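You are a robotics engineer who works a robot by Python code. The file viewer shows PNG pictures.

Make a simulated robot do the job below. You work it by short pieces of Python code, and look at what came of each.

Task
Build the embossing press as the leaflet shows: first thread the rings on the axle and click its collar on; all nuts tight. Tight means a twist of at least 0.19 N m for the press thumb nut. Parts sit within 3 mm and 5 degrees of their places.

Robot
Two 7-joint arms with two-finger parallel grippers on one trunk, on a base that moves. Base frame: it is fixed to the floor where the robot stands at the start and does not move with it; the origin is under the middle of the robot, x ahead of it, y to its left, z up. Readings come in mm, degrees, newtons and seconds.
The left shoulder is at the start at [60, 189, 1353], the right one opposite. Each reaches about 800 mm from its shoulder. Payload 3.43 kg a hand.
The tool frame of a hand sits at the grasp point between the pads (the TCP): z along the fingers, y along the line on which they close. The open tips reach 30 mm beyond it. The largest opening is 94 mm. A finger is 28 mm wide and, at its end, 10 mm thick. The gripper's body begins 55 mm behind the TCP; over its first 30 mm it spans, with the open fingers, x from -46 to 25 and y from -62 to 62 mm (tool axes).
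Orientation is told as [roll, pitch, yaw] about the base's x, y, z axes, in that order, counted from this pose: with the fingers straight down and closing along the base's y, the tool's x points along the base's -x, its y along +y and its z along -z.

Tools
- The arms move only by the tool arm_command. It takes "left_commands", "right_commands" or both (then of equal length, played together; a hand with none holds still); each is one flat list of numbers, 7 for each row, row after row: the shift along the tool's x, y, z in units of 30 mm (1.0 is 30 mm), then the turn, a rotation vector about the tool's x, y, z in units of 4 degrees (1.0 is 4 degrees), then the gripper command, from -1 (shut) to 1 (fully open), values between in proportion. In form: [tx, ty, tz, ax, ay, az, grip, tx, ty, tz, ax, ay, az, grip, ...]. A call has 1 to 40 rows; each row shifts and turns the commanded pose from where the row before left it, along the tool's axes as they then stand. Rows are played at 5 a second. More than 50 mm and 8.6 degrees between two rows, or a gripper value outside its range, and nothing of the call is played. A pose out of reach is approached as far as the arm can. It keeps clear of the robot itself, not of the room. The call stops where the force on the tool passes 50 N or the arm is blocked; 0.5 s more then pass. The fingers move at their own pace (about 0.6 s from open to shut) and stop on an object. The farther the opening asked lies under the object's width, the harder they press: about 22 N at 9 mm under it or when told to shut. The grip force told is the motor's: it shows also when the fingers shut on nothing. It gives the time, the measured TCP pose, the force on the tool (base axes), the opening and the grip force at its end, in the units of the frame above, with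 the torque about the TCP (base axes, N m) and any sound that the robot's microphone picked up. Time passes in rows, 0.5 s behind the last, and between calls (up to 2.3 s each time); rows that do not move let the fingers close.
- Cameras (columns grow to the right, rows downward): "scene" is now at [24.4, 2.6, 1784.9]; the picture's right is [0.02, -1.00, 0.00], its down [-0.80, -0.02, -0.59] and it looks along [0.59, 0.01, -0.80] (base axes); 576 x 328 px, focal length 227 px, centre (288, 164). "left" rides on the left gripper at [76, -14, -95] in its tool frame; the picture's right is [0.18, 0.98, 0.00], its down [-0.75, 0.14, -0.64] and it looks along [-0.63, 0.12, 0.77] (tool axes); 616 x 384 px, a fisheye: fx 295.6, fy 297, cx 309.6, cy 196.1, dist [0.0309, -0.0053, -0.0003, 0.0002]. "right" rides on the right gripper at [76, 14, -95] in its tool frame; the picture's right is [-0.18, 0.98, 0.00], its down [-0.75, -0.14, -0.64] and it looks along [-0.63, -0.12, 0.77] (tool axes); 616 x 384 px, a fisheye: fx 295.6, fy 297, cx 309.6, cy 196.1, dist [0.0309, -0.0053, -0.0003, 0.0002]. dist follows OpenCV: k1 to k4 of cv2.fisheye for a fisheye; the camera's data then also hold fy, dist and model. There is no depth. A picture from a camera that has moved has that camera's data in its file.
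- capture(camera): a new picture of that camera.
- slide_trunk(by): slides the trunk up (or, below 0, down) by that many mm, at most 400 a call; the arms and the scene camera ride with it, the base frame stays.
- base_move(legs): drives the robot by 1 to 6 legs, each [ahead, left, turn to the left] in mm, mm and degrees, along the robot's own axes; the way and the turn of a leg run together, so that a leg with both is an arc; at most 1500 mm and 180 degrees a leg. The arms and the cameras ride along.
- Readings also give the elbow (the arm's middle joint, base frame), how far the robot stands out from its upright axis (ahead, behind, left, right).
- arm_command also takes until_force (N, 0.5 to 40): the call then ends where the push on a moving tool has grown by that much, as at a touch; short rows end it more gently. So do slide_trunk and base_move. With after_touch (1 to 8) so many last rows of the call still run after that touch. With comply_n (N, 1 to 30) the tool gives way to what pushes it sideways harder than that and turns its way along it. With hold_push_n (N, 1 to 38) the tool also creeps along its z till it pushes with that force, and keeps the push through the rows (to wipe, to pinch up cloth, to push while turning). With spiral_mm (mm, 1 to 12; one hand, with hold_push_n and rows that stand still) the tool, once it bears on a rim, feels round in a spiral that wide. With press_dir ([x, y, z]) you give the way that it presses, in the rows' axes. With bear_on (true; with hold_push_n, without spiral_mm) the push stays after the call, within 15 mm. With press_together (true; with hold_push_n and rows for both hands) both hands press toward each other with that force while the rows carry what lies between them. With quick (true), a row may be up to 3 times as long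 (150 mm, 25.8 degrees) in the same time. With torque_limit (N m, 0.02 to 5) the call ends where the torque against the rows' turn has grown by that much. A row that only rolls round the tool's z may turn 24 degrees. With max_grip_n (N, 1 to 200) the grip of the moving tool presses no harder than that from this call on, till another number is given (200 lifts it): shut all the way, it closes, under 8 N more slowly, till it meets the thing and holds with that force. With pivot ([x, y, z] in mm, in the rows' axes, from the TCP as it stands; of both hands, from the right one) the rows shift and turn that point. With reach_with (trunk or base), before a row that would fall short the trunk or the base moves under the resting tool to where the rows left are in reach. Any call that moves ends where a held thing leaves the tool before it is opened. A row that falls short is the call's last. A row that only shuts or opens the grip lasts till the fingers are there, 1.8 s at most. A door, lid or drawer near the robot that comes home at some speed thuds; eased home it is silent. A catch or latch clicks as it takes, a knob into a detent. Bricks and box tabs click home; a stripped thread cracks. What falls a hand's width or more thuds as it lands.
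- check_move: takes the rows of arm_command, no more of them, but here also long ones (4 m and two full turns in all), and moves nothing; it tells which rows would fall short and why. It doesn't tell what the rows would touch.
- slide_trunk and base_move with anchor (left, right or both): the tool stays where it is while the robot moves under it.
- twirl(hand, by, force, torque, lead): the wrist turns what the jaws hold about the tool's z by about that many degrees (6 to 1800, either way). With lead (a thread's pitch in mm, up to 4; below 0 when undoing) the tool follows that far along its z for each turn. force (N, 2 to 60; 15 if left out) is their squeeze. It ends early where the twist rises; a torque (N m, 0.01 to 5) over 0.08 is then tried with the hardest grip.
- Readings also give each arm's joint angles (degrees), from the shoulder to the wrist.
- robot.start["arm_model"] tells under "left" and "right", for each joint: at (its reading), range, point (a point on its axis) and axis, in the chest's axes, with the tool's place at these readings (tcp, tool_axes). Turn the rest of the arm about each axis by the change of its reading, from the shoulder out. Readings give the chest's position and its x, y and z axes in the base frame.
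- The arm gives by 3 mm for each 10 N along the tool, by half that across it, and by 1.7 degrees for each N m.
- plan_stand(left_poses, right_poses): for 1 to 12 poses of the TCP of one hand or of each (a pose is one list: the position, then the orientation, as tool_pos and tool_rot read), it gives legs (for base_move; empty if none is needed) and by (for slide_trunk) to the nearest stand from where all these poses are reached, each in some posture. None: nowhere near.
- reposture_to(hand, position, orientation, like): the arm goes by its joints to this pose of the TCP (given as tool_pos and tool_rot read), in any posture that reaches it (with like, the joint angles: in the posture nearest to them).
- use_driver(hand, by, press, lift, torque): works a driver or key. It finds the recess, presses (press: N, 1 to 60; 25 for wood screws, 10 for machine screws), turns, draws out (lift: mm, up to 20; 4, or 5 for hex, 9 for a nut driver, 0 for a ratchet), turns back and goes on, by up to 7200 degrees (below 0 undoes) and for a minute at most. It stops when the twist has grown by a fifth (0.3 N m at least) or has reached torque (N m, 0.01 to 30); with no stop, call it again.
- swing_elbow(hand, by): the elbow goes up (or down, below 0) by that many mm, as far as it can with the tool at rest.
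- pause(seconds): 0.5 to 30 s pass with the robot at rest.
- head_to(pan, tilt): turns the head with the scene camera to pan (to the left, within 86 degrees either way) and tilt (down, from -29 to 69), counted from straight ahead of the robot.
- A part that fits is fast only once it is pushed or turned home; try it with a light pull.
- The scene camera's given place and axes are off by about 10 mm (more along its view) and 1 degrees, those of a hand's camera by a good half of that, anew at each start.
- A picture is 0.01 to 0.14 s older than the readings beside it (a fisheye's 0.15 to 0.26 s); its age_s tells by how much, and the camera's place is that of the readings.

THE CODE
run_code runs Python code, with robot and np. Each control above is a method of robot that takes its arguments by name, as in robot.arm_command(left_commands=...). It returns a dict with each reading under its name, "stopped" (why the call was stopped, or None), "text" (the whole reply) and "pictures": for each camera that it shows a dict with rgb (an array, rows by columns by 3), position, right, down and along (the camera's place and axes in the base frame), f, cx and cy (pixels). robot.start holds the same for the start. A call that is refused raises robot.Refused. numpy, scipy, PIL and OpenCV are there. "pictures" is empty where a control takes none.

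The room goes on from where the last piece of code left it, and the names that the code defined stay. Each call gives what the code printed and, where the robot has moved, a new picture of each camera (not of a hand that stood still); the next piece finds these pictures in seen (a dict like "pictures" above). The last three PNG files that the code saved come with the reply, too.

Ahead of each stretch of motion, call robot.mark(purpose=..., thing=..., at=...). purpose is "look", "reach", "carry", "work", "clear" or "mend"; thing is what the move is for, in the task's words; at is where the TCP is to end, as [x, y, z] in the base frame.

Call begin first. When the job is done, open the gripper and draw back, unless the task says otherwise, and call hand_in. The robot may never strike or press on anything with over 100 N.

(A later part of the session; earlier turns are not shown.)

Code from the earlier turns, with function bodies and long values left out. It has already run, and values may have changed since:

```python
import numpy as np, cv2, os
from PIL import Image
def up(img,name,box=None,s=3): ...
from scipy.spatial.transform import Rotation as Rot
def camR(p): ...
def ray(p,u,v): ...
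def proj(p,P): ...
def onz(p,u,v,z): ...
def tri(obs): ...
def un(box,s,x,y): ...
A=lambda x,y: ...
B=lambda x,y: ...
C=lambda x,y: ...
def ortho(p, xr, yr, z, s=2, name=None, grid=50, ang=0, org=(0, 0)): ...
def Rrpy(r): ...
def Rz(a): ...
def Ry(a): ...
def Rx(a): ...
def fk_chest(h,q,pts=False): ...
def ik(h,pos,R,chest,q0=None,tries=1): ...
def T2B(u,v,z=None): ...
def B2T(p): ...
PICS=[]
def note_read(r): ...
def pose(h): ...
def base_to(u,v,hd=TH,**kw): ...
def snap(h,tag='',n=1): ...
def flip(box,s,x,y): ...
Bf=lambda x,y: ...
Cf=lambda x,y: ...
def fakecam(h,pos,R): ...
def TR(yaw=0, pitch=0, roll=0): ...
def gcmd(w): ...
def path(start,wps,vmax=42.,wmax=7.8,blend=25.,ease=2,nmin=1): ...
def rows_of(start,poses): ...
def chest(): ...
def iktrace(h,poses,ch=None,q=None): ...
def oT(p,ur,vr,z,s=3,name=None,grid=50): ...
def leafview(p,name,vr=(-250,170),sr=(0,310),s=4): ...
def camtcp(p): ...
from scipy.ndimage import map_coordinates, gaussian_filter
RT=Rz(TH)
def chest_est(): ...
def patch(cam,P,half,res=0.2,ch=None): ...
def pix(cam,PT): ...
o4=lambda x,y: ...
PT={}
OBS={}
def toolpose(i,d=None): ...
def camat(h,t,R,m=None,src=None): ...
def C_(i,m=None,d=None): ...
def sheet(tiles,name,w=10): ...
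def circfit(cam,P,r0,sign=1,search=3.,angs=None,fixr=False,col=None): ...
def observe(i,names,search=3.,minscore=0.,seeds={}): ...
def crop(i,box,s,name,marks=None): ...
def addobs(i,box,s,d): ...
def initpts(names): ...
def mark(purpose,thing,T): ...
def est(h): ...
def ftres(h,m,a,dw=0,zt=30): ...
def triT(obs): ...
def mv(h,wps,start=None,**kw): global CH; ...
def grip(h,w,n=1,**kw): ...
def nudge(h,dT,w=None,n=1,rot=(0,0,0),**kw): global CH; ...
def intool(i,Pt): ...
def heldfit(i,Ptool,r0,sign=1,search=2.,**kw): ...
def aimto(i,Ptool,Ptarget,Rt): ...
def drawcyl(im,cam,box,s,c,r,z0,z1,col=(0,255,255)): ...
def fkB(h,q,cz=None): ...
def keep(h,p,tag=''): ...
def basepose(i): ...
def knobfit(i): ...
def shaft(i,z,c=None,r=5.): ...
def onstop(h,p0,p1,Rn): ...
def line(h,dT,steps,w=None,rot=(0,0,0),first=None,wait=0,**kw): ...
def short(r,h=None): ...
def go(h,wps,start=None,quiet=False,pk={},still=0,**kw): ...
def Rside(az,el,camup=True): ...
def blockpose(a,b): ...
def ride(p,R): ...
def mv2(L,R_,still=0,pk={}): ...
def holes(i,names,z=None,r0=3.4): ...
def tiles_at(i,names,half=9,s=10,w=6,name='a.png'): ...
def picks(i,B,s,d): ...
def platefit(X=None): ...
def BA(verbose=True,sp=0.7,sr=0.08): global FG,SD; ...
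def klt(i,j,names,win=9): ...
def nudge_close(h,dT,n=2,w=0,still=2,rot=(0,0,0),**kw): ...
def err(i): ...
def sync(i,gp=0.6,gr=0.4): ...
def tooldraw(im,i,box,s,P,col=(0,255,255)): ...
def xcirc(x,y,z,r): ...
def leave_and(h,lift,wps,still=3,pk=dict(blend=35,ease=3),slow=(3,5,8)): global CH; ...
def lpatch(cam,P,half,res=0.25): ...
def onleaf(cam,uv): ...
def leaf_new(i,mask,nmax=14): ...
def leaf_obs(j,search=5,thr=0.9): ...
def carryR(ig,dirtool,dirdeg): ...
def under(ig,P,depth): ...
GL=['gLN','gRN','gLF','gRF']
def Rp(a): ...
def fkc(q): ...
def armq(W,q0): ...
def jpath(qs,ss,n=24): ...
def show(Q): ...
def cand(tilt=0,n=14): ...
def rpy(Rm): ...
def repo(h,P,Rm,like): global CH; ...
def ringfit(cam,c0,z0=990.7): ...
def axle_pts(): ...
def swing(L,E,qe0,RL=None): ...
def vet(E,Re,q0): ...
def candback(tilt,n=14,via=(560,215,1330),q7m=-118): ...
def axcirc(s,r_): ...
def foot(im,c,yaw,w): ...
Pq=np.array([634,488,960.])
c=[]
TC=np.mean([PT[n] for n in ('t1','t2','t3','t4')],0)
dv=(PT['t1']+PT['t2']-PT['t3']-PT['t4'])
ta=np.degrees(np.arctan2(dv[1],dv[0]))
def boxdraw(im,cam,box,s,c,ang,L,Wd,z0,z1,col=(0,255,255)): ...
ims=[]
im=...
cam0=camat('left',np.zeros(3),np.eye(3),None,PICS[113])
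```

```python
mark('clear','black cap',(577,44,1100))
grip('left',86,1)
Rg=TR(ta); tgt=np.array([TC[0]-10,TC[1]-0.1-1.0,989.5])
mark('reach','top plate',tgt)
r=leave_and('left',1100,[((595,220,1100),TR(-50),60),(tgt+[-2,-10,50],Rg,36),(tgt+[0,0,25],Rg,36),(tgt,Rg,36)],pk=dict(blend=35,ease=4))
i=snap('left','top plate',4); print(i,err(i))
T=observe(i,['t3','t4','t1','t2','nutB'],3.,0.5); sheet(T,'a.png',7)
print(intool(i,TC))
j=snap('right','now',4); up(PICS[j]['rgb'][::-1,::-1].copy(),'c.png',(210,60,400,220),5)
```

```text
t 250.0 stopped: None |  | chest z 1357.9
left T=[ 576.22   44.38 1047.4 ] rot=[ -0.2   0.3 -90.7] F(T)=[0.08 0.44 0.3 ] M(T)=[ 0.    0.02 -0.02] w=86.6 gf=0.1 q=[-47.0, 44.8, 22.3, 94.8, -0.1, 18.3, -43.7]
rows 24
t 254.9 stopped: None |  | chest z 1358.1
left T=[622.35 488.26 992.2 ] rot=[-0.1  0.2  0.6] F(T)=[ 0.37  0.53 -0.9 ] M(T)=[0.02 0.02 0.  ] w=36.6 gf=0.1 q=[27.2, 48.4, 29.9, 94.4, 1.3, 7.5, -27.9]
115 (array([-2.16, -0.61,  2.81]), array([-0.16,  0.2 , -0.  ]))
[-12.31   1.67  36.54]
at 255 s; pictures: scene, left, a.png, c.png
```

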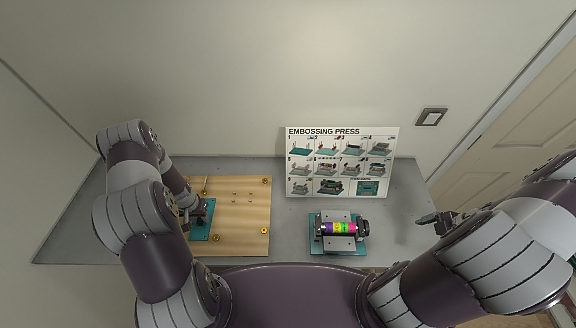

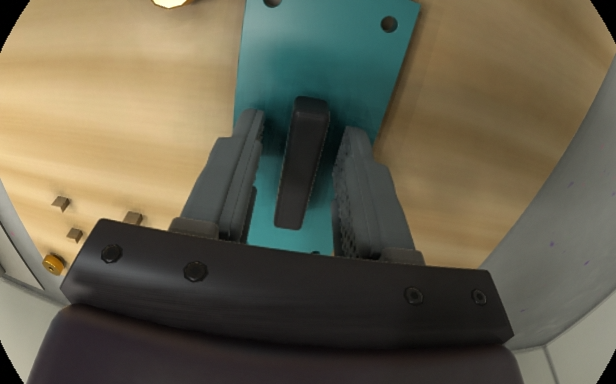

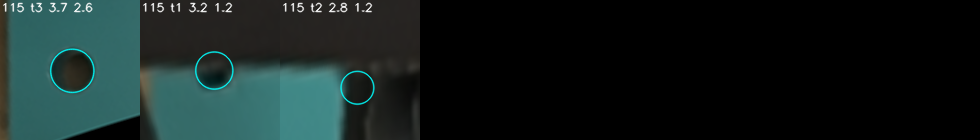

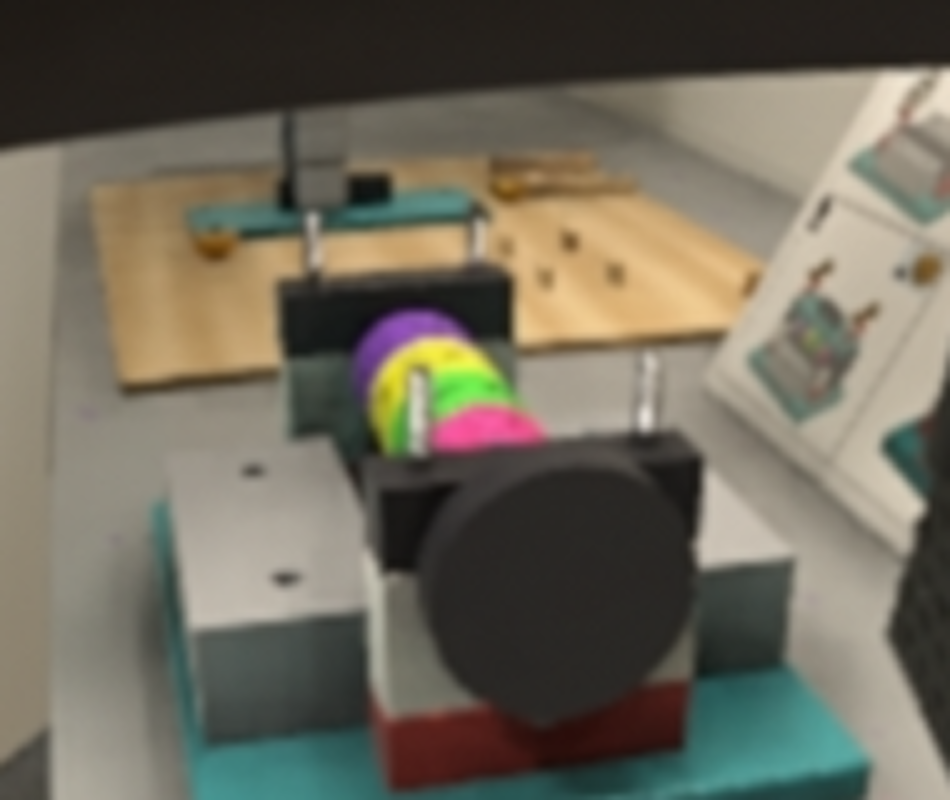

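```python
OBS.pop((115,'t1'),None); OBS.pop((115,'t2'),None)
T=observe(115,['nutD'],3.,0.5); BA(115); print(intool(115,TC))
nudge_close('left',(1.0,1.5,-2.5),2)
ig=snap('left','plate held',4); print(ig,err(ig))
T+=observe(ig,['nutD'],3.,0.5); sheet(T,'a.png',7); BA(ig)
def edgefit(i,Pc,yawt,verbose=True):
    """the top plate in the tool frame: fit x,y,yaw to its long edges, near holes; Pc = middle of its top face"""
    cam=camat('left',np.zeros(3),np.eye(3),None,PICS[i]); rgb=PICS[i]['rgb'].astype(float); I=gaussian_filter(rgb,(.6,.6,0))
    teal=(I[...,1]+I[...,2]-2*I[...,0])/(I.sum(-1)+30)
    def S(P): u=proj(cam,P); return map_coordinates(teal,[u[:,1],u[:,0]],order=1),u
    out={}
    for sg in (-1,1):
        pts=[]
        for x in np.arange(22,72,2.):
            y=np.arange(-3,3,.05); P=Pc+(np.c_[np.full(len(y),x),sg*(36+y),np.zeros(len(y))])@Rz(yawt).T; P[:,2]+=TILT[0]*x+TILT[1]*sg*36
            v,u=S(P)
            if u[:,1].min()<1 or v[:15].mean()-v[-15:].mean()<0.2: continue
            h=(v[:15].mean()+v[-15:].mean())/2; k=np.argmax(v<h); pts.append((x,sg*(36+y[k])))
        pts=np.array(pts)
        if len(pts)>5: c=np.polyfit(pts[:,0],pts[:,1],1); out[sg]=c; verbose and print(sg,len(pts),pts[0,0],pts[-1,0],'slope deg %.2f'%np.degrees(c[0]),'y at 50: %.2f'%np.polyval(c,50),'sd %.2f'%np.std(pts[:,1]-np.polyval(c,pts[:,0])))
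    return out
for k in (115,ig):
    Pc=intool(k,TC); Rg=toolpose(k)[1]; ex=Rg.T@RT@(-Rz(ta)[:,0]); ey=Rg.T@RT@Rz(ta)[:,1]; TILT=(ex[2],ey[2]); yw=np.degrees(np.arctan2(ex[1],ex[0])); print(k,Pc,'yaw in tool',yw); edgefit(k,Pc,yw)
    print('t3 predicted',intool(k,PT['t3']),'seen',heldfit(k,intool(k,PT['t3']),3.6))
```

```text
mount L [-5.19  4.73  0.76  0.1  -0.2  -0.77] plate (array([576.78, -27.02]), np.float64(-0.6981601909661298)) tips z 1051.9
115 left 2 rms 0.12 [ 0.07  0.29  0.18 -0.01 -0.01  0.03] []
[-12.24   1.38  36.73]
t 256.3 stopped: None |  | chest z 1358.1
left T=[623.72 488.57 988.6 ] rot=[0.  0.3 0.6] F(T)=[ 0.44 -0.08 -0.2 ] M(T)=[ 0.09 -0.28  0.02] w=15.9 gf=22.2 q=[27.3, 49.3, 29.8, 93.5, 0.4, 7.7, -27.1]
117 (array([-2.09, -0.65,  1.56]), array([-0.09,  0.26, -0.  ]))
mount L [-5.22  4.73  0.81  0.1  -0.2  -0.77] plate (array([576.8 , -27.04]), np.float64(-0.6966468287432538)) tips z 1051.8
117 left 1 rms 0.39 [ 0.49  0.65 -0.16  0.01  0.    0.05] []
115 [-12.27   1.42  36.73] yaw in tool 0.021524435318701948
-1 25 22.0 70.0 slope deg -0.25 y at 50: -36.14 sd 0.06
1 25 22.0 70.0 slope deg 0.31 y at 50: 36.07 sd 0.03
t3 predicted [62.59 26.46 36.96] seen (array([62.57, 26.45, 36.96]), np.float64(3.7275660555870114), np.float64(2.636985196859444))
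117 [-10.75  -0.48  32.64] yaw in tool 0.04886969212649098
-1 25 22.0 70.0 slope deg -0.27 y at 50: -35.50 sd 0.06
1 25 22.0 70.0 slope deg 0.18 y at 50: 36.66 sd 0.05
t3 predicted [64.09 24.59 33.  ] seen (array([64.04, 25.18, 33.  ]), np.float64(3.706408783498791), np.float64(2.7482810270929954))
at 256 s; pictures: scene, left, a.png
```

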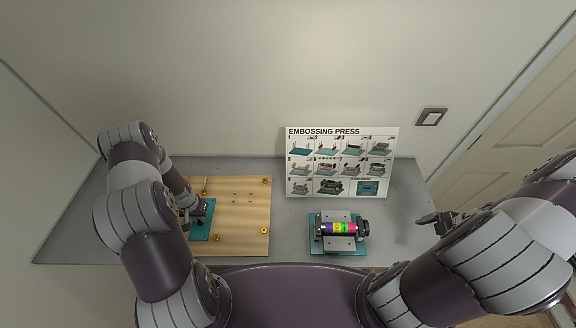

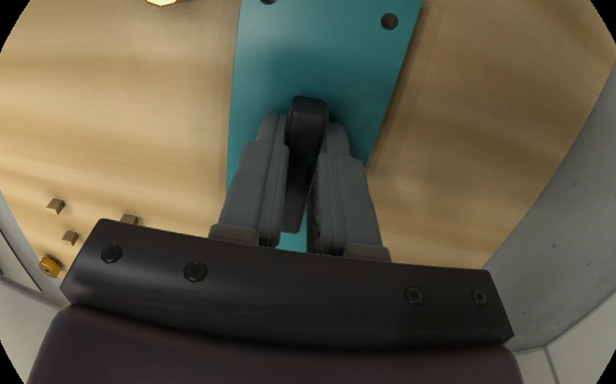

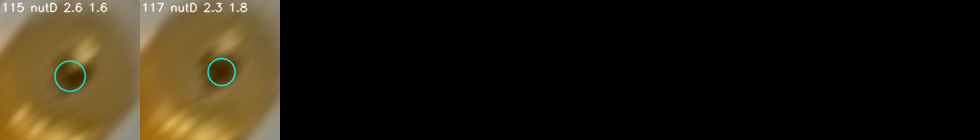

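```python
OBS.pop((115,'nutD'),None); OBS.pop((117,'nutD'),None); BA(False)
Rg=toolpose(ig)[1]; PTOP=np.array([-10.8,0.1,32.64]); HC=under(ig,PTOP,7.5); H3=np.array([64.04,25.18,33.0])
pc,pyaw=platefit()[:2]
Rt=carryR(ig,np.array([1,0,0.]),pyaw+90); print(HC,np.degrees(RT.T@Rot.from_matrix(Rt@TR(pyaw-90).T).as_rotvec()))
goal=np.r_[pc,1058.9]; tcp=goal-B2T(Rt@HC); print(tcp)
mark('carry','top plate',tcp-[0,0,29])
aim=tcp+[0.6,0.6,-0.5]
r=leave_and('left',1050,[((605,300,1100),TR(-45)),((582,110,1122),Rt),(aim+[0,12,10],Rt),(aim,Rt)],pk=dict(blend=35,ease=4))
i=snap('left','plate over rods',4); print(i,err(i))
T=observe(i,GL,3.,0.5); sheet(T,'a.png',7); print(leaf_obs(i))
edgefit(i,PTOP,0); print(heldfit(i,H3,3.6))
j=snap('right','now',4); up(PICS[j]['rgb'][::-1,::-1].copy(),'c.png',(210,60,400,220),5)
```

```text
[-10.84   0.11  40.14] [0.27 0.07 0.  ]
[ 576.86  -16.37 1099.09]
rows 26
t 261.6 stopped: None |  | chest z 1355.8
left T=[ 577.49  -15.52 1097.4 ] rot=[ -0.1   0.3 -90.7] F(T)=[-0.28  0.23 -2.5 ] M(T)=[ 0.   -0.01 -0.01] w=15.9 gf=21.9 q=[-52.3, 42.5, 19.6, 87.0, -0.1, 31.1, -38.4]
118 (array([-1.48,  1.06, -1.3 ]), array([0.04, 0.04, 0.02]))
20
-1 22 22.0 64.0 slope deg -0.40 y at 50: -36.02 sd 0.09
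1 22 22.0 64.0 slope deg 0.47 y at 50: 35.96 sd 0.05
(array([63.96, 24.91, 33.  ]), np.float64(3.9942393068240873), np.float64(3.61832654376463))
at 262 s; pictures: scene, left, a.png, c.png
```

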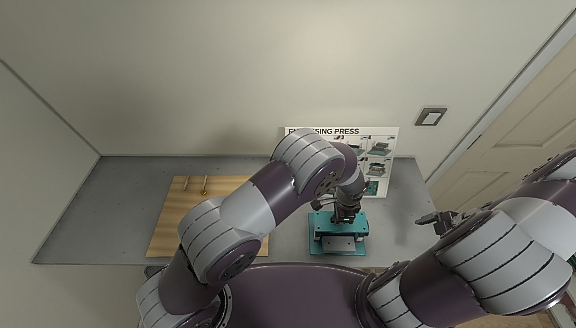

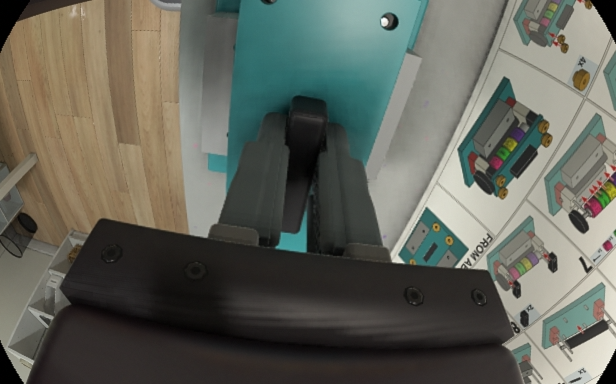

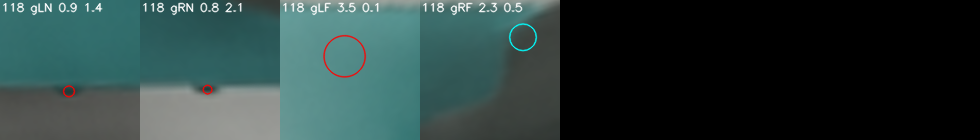

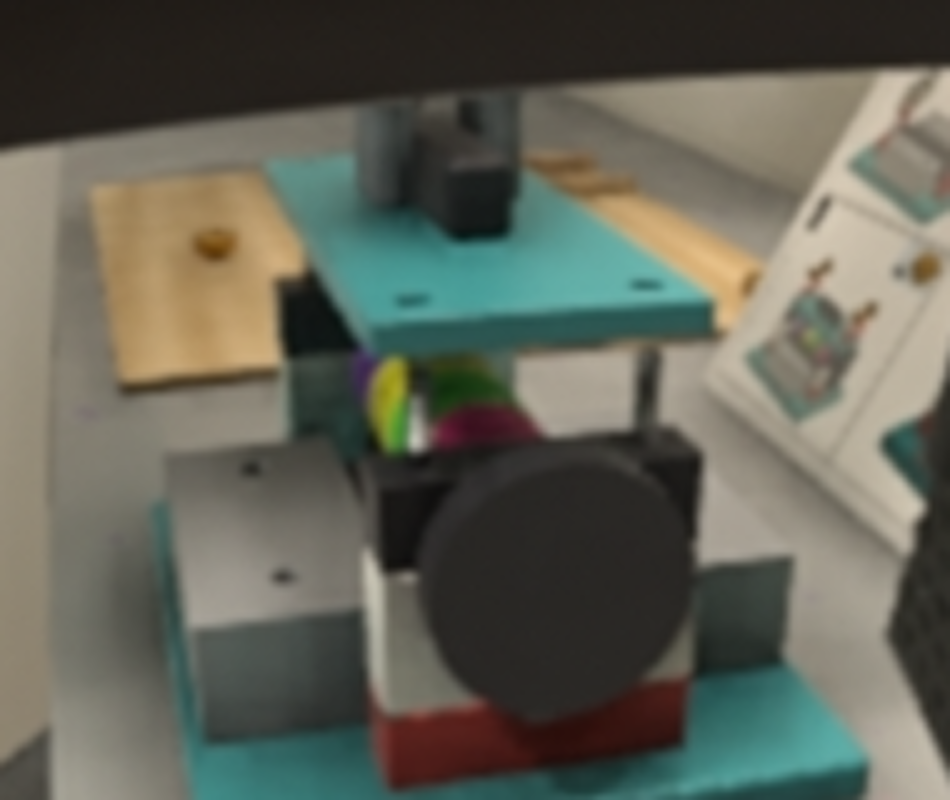

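```python
for n in GL: OBS.pop((118,n),None)
BA(118)
print(aimto(118,HC,goal,Rt))
box=np.array([365,0,413,44]); im=crop(118,box,16,None); drawcyl(im,C_(118),box[:2],16,PT['rLF'],2.5,PT['rLF'][2],PT['rLF'][2])
a=np.radians(np.arange(0,361,10)); 
for dz in (0,7.5): tooldraw(im,118,box,16,H3+np.c_[3.6*np.cos(a),3.6*np.sin(a),0*a+dz],(255,255,0))
Image.fromarray(im).save('a.png')
```

```text
mount L [-5.19  4.72  0.76  0.09 -0.2  -0.77] plate (array([576.78, -27.02]), np.float64(-0.6995785930195776)) tips z 1051.9
118 left 20 rms 0.06 [ 0.17 -0.1   0.55 -0.04 -0.03  0.02] []
(array([ 0.71, -1.56,  1.25]), array([-0.01, -0.02, -0.03]))
at 262 s; pictures: a.png
```

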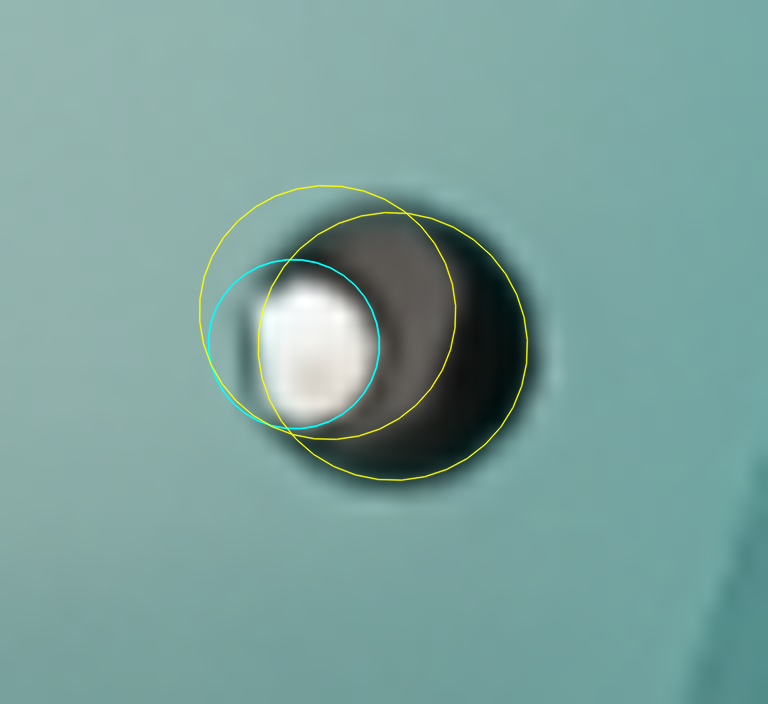

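```python
r=line('left',(0,0,-32.0),[1,2,2,2,3,3,4,4,4,3,2.5,1.5],first=(0.35,-0.7,0),until_force=7)
i=snap('left','plate down',4); print(i,err(i))
print(leaf_obs(i)); BA(i)
print(aimto(i,HC,np.r_[pc,1030],Rt))
j=snap('right','now',4); up(PICS[j]['rgb'][::-1,::-1].copy(),'c.png',(210,60,400,220),5)
```

```text
t 264.3 stopped: stopped in row 11 (left hand): the force on the tool changed by as much as was asked; the commanded pose now lies on the row's line, as far along as the tool got |  | chest z 1355.7
left T=[ 578.23  -16.97 1076.7 ] rot=[ -0.1  -0.4 -90.6] F(T)=[ 0.47 -0.17 -2.  ] M(T)=[-0.08  0.04  0.03] w=15.9 gf=22.2 q=[-52.2, 45.4, 20.4, 85.2, 0.6, 28.7, -39.0]
  aim [ 577.81  -16.47 1066.59] cmd [ 577.81  -16.47 1074.63] fk [ 576.66  -16.87 1075.89] rot err [-0.57 -0.02  0.07]
120 (array([-0.26, -0.41,  1.52]), array([-0.6 ,  0.03,  0.11]))
18
mount L [-5.19  4.72  0.75  0.1  -0.2  -0.77] plate (array([576.77, -27.02]), np.float64(-0.6994148966945447)) tips z 1051.9
120 left 18 rms 0.17 [ 0.08  0.31  0.21  0.13 -0.01 -0.07] []
(array([-0.78,  0.2 , -6.17]), array([ 0.47, -0.01, -0.04]))
at 264 s; pictures: scene, left, c.png
```

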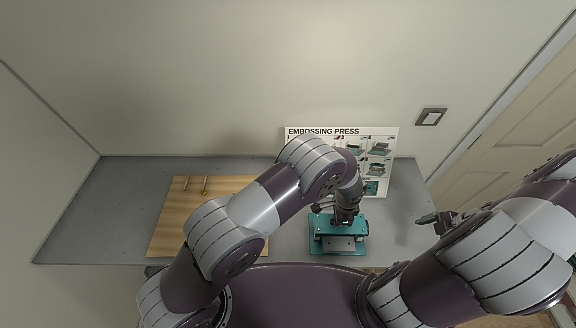

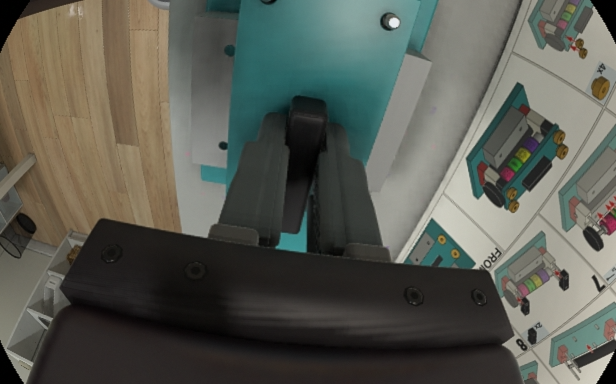

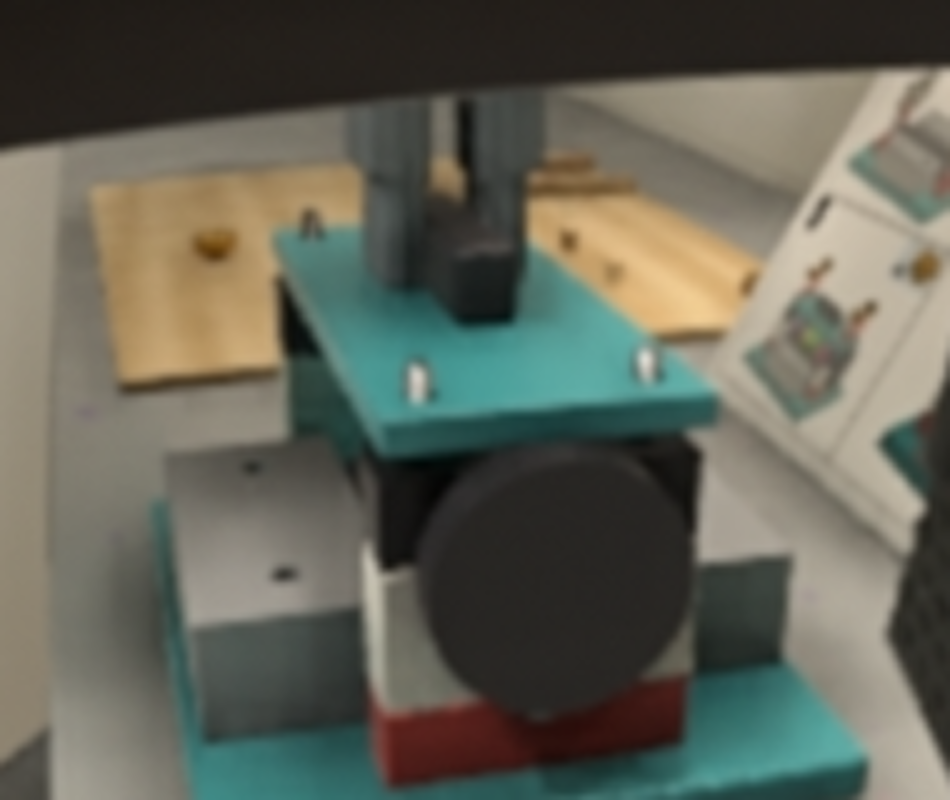

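```python
def vcirc(vo,r_,zc=1009.0):
    a=np.radians(np.arange(0,361,6)); P=np.c_[r_*np.cos(a),np.full(len(a),vo),r_*np.sin(a)]@Rz(pyaw).T+[pc[0],pc[1],zc]; return P
def dr(im,k,box,s,P,col=(0,255,255)):
    u=proj(C_(k),P@RT.T); cv2.polylines(im,[(((u-box[:2]+.5)*s-.5)*16).astype(np.int32)],False,col,1,cv2.LINE_AA,4)
box=np.array([220,120,380,220]); im=crop(104,box,6,None); im=np.clip(255*(im/255.)**0.55,0,255).astype(np.uint8); im0=im.copy()
dr(im,104,box,6,vcirc(-88,29)); dr(im,104,box,6,vcirc(-100,29),(255,255,0)); Image.fromarray(np.vstack([im0,im])).save('a.png')
im=oT(C_(81),(535,600),(440,540),955.7,8,grid=10); Image.fromarray(im).save('b.png')
k=snap('scene','now',8); up(PICS[k]['rgb'],'s.png',(335,200,385,250),18)
```

```text
at 264 s; pictures: a.png, b.png, s.png
```

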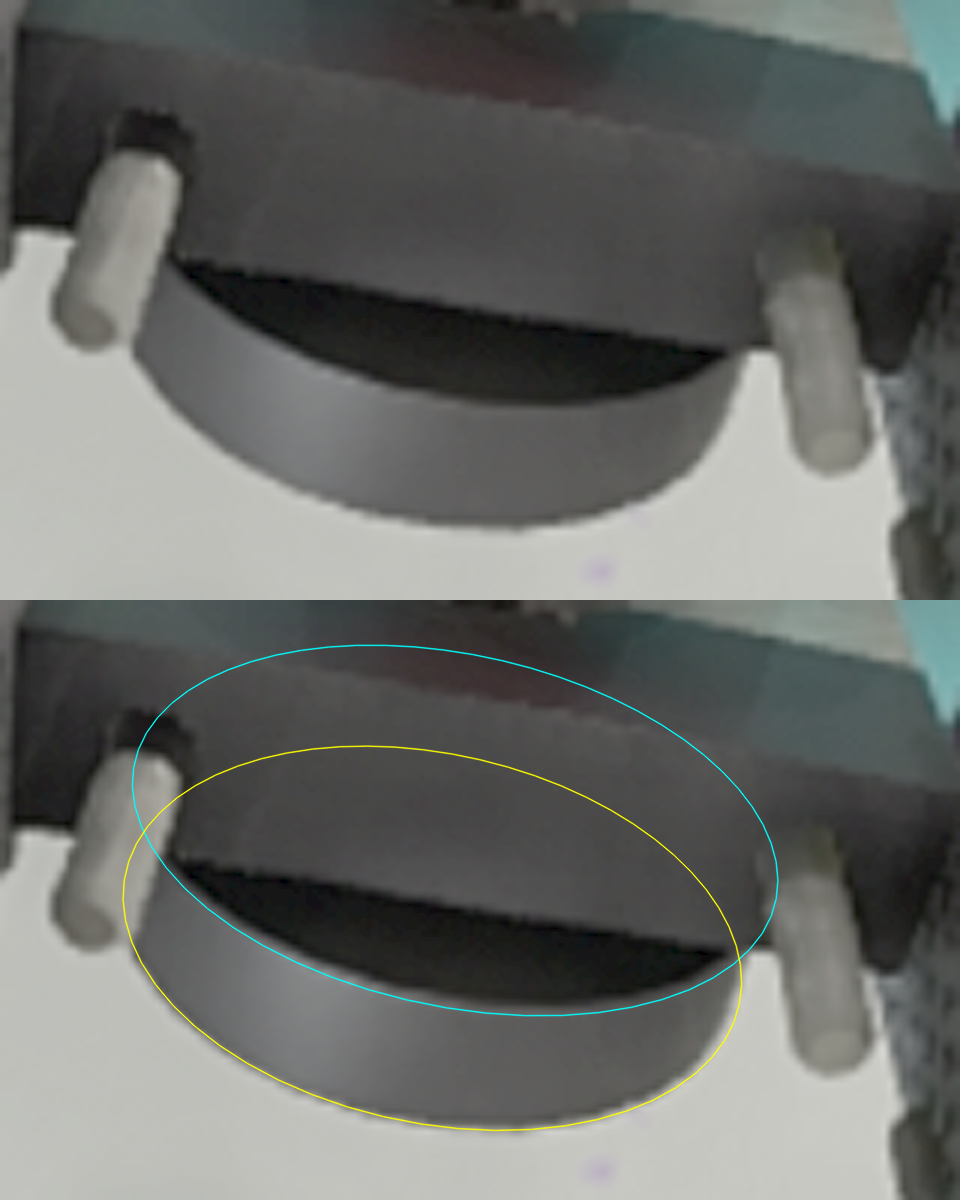

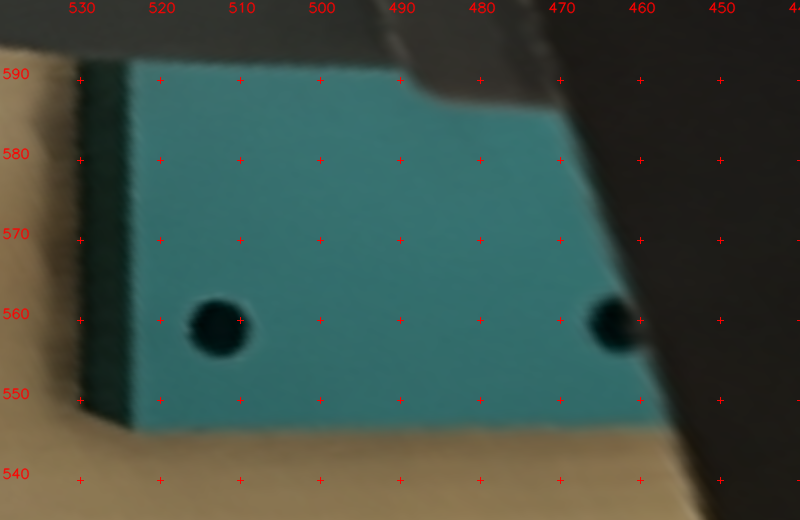

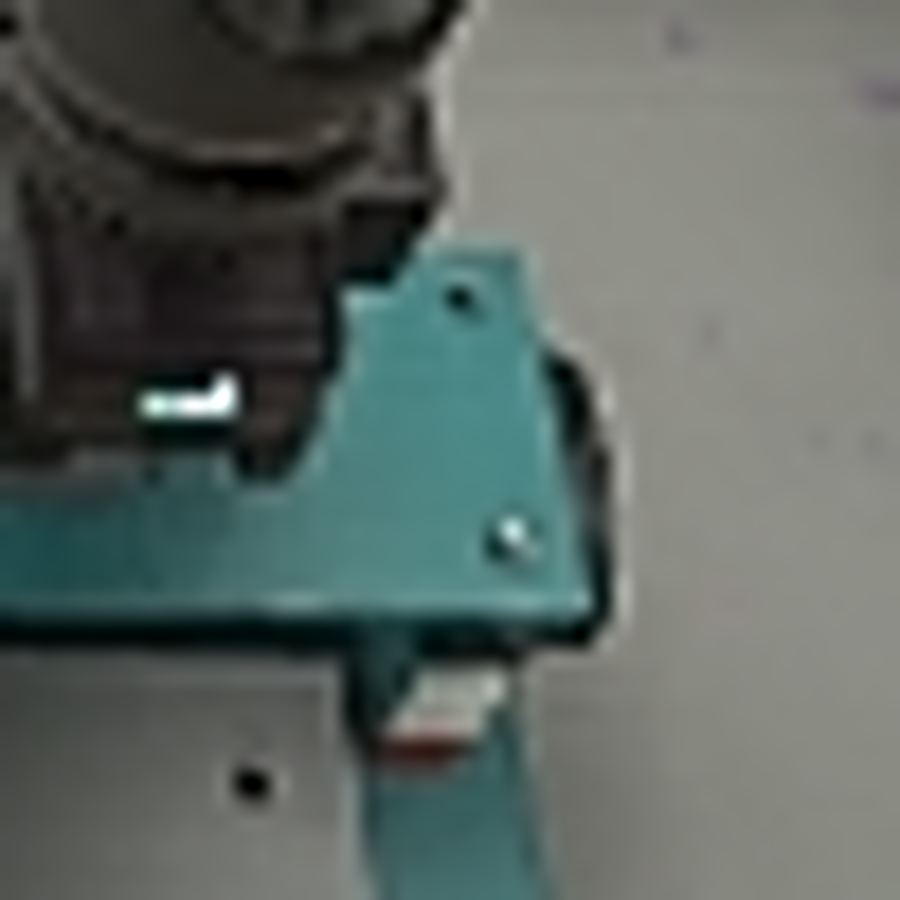

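```python
def edgescore(k,P,N,d=0.35,gam=0.5):
    I=gaussian_filter((PICS[k]['rgb'].astype(float).mean(-1)/255)**gam,.6); cam=C_(k)
    f=lambda Q:(lambda u:map_coordinates(I,[u[:,1],u[:,0]],order=1))(proj(cam,Q@RT.T))
    return np.abs(f(P+d*N)-f(P-d*N)).mean()
a=np.radians(np.arange(48,133,3)); Rp_=Rz(pyaw)
def arc(vo,r_,zc=1009.,uc=0): return np.c_[uc+r_*np.cos(a),np.full(len(a),vo),r_*np.sin(a)]@Rp_.T+[pc[0],pc[1],zc]
N=np.c_[np.cos(a),0*a,np.sin(a)]@Rp_.T
for R_ in (27,28,29,30):
    vs=np.arange(-105,-83,.1); sc=np.array([edgescore(104,arc(v,R_),N) for v in vs]); m=vs>-94
    print(R_,'inner',vs[m][sc[m].argmax()].round(1),sc[m].max().round(3),'outer',vs[~m][sc[~m].argmax()].round(1),sc[~m].max().round(3))
# standing axle, bare
Pq=np.array([531,611,980.]); c=[]
for k in range(len(PICS)):
    if PICS[k]['cam']!='left': continue
    cam=C_(k); u=pix(cam,Pq); o=B2T(cam['position'])
    if 20<u[0]<596 and 10<u[1]<260 and np.dot(B2T(cam['along']),Pq-o)>0: c.append((k,round(float(np.linalg.norm(o-Pq))),u.round().tolist(),o.round().tolist()))
for x in c: print(x)
```

```text
27 inner -88.8 0.11 outer -102.0 0.137
28 inner -87.9 0.112 outer -101.0 0.138
29 inner -87.0 0.116 outer -99.9 0.139
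30 inner -86.2 0.113 outer -99.0 0.135
(1, 601, [388.0, 239.0], [220.0, 271.0, 1365.0])
(4, 451, [474.0, 54.0], [512.0, 376.0, 1365.0])
(8, 451, [475.0, 53.0], [512.0, 376.0, 1364.0])
(9, 423, [448.0, 20.0], [540.0, 432.0, 1363.0])
(14, 317, [311.0, 28.0], [521.0, 656.0, 1294.0])
(15, 303, [306.0, 59.0], [522.0, 683.0, 1274.0])
(16, 214, [304.0, 88.0], [522.0, 682.0, 1182.0])
(19, 302, [306.0, 55.0], [522.0, 679.0, 1274.0])
(20, 297, [305.0, 62.0], [522.0, 684.0, 1268.0])
(21, 217, [302.0, 90.0], [523.0, 684.0, 1184.0])
(24, 302, [305.0, 58.0], [522.0, 682.0, 1274.0])
(25, 216, [303.0, 91.0], [521.0, 684.0, 1183.0])
(28, 304, [307.0, 57.0], [521.0, 681.0, 1276.0])
(29, 235, [304.0, 82.0], [522.0, 684.0, 1204.0])
(32, 295, [305.0, 61.0], [522.0, 683.0, 1266.0])
(33, 254, [304.0, 73.0], [523.0, 683.0, 1224.0])
(34, 257, [305.0, 72.0], [522.0, 682.0, 1227.0])
(35, 318, [305.0, 55.0], [522.0, 682.0, 1290.0])
(81, 139, [118.0, 16.0], [597.0, 652.0, 1095.0])
(82, 139, [122.0, 20.0], [595.0, 654.0, 1096.0])
(89, 264, [286.0, 178.0], [522.0, 431.0, 1174.0])
(90, 179, [281.0, 233.0], [523.0, 515.0, 1131.0])
(91, 178, [282.0, 235.0], [522.0, 516.0, 1130.0])
at 264 s; pictures: none, as the robot has not moved
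```

```python
ims=[]
for k,half,s in ((11,45,6),(89,45,6),(82,45,6)):
    u=pix(C_(k),[531,612,962.]); print(k,u)
    x0=int(np.clip(u[0]-half,0,616-2*half)); y0=int(np.clip(u[1]-half,0,384-2*half)); box=np.array([x0,y0,x0+2*half,y0+2*half]); im=crop(k,box,s,None); im=np.clip(255*(im/255.)**0.55,0,255).astype(np.uint8); im2=im.copy()
    drawcyl(im2,C_(k),box[:2],s,(530.6,612.6),28,948.2,961.2); ims.append(np.vstack([im,im2]))
Image.fromarray(np.hstack(ims)).save('a.png')
ims=[]
for k in range(0,16):
    if PICS[k]['cam']=='scene': continue
    cam=C_(k); u=pix(cam,[531,611,985.]); o=B2T(cam['position']); print(k,PICS[k]['cam'],u.round(),o.round())
box=np.array([220,110,380,230]); 
for k in (101,102):
    box=np.array([250,40,370,140]); im=crop(k,box,7,None); im=np.clip(255*(im/255.)**0.6,0,255).astype(np.uint8); ims.append(im)
Image.fromarray(np.hstack(ims)).save('b.png')
```

```text
11 [  50.31 -140.63]
89 [283.93 190.49]
82 [142.85  11.92]
1 left [388. 241.] [ 220.  271. 1365.]
2 right [563. 192.] [ 273.   31. 1366.]
4 left [476.  54.] [ 512.  376. 1365.]
5 right [609.  17.] [ 495.  131. 1366.]
6 right [731.  51.] [ 584. -145. 1258.]
8 left [476.  54.] [ 512.  376. 1364.]
9 left [450.  20.] [ 540.  432. 1363.]
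10 right [731.  30.] [ 607.  -91. 1258.]
11 left [  29. -144.] [ 763.  624. 1159.]
12 left [-91.  82.] [ 802.  646. 1081.]
13 left [-91.  80.] [ 805.  645. 1082.]
14 left [311.  29.] [ 521.  656. 1294.]
15 left [306.  60.] [ 522.  683. 1274.]
at 264 s; pictures: a.png, b.png
```

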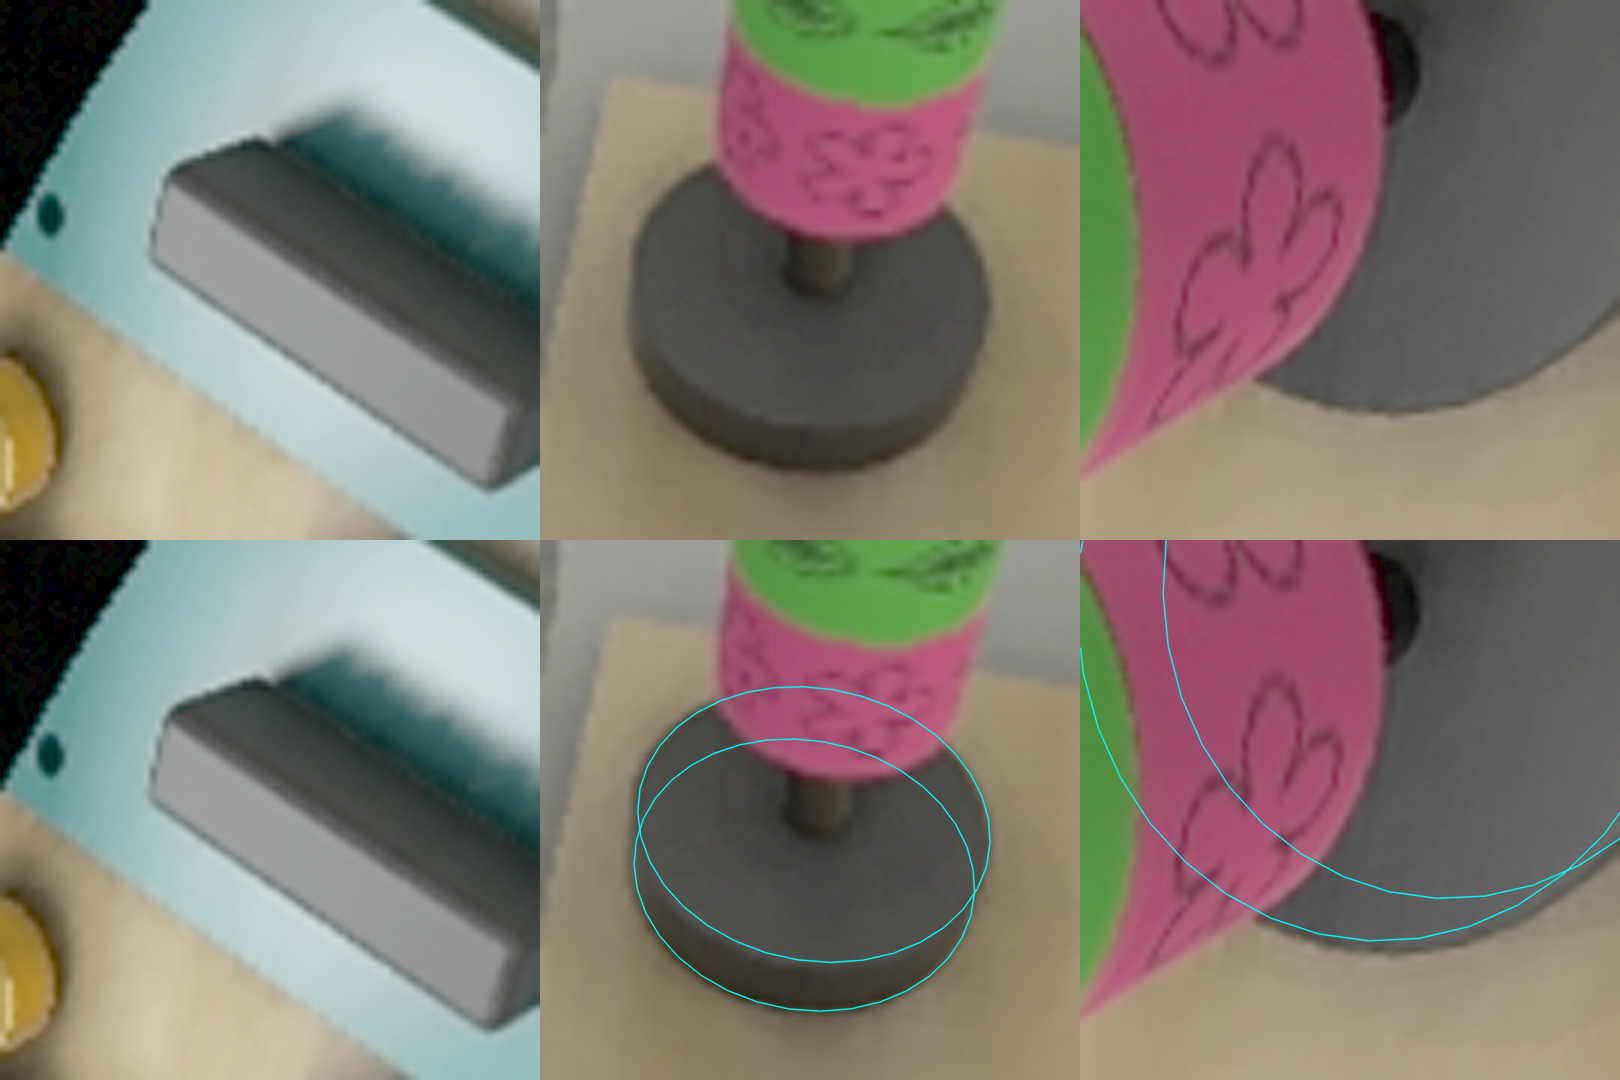

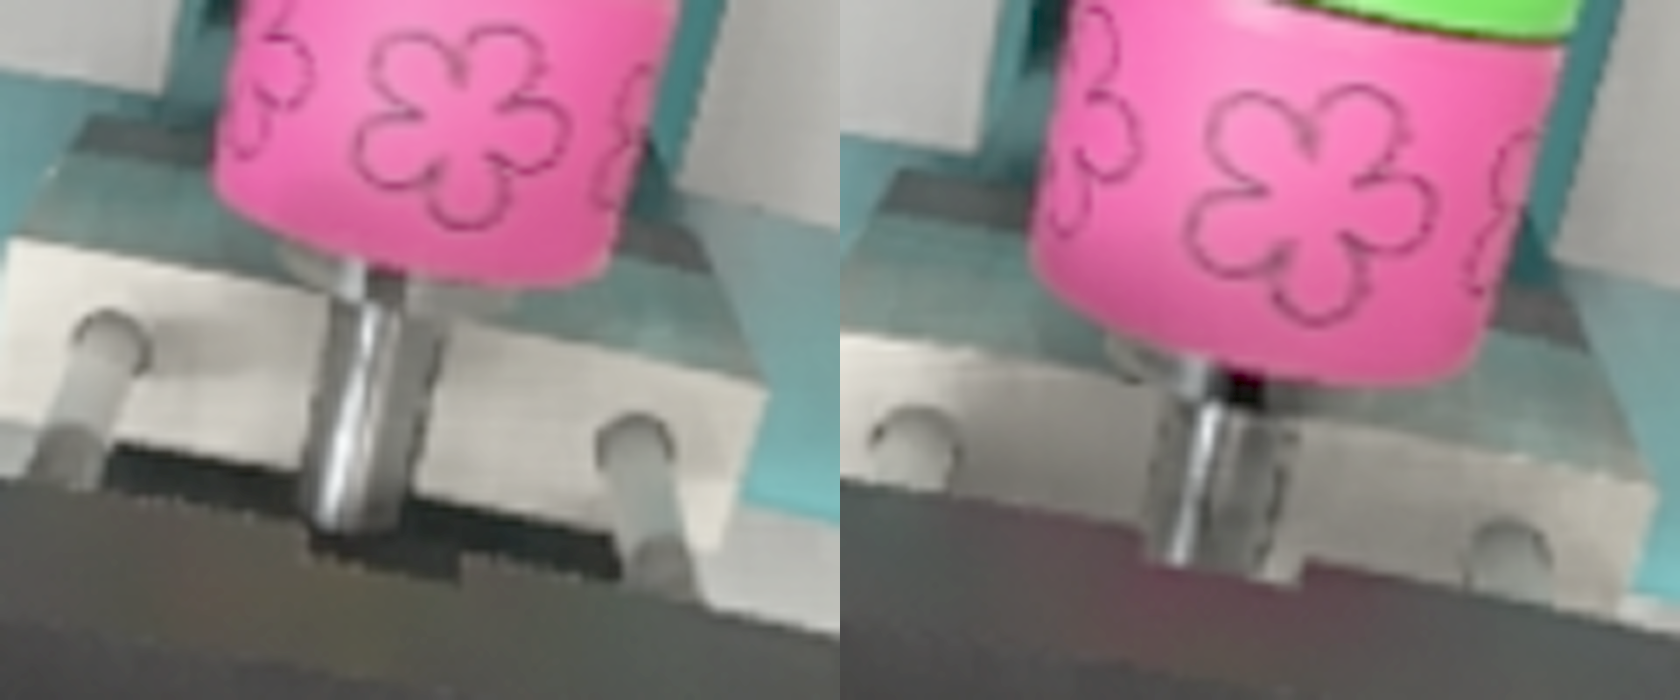

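```python
ims=[]
for k in (101,102):
    box=np.array([275,60,345,120]); s=12; im=crop(k,box,s,None); im=np.clip(255*(im/255.)**0.7,0,255).astype(np.uint8); im2=im.copy()
    dr(im2,k,box,s,vcirc(-58.4,18)); dr(im2,k,box,s,vcirc(-62.4,12),(255,255,0))
    dr(im2,k,box,s,np.c_[np.linspace(-36,36,20),np.full(20,-66),np.zeros(20)]@Rp_.T+[pc[0],pc[1],1009.3],(255,0,0))
    ims.append(np.vstack([im,im2]))
Image.fromarray(np.hstack(ims)).save('b.png')
ims=[]
for k,half,s in ((9,16,16),(8,16,16),(15,16,16)):
    u=pix(C_(k),[531,611,988.]); x0=int(np.clip(u[0]-half,0,616-2*half)); y0=int(np.clip(u[1]-half,0,384-2*half)); box=np.array([x0,y0,x0+2*half,y0+2*half]); im=crop(k,box,s,None); im=np.clip(255*(im/255.)**0.6,0,255).astype(np.uint8); im2=im.copy()
    drawcyl(im2,C_(k),box[:2],s,PT['afl'],12,986.7,990.7); ims.append(np.vstack([im,im2]))
Image.fromarray(np.hstack(ims)).save('a.png')
```

```text
at 264 s; pictures: b.png, a.png
```

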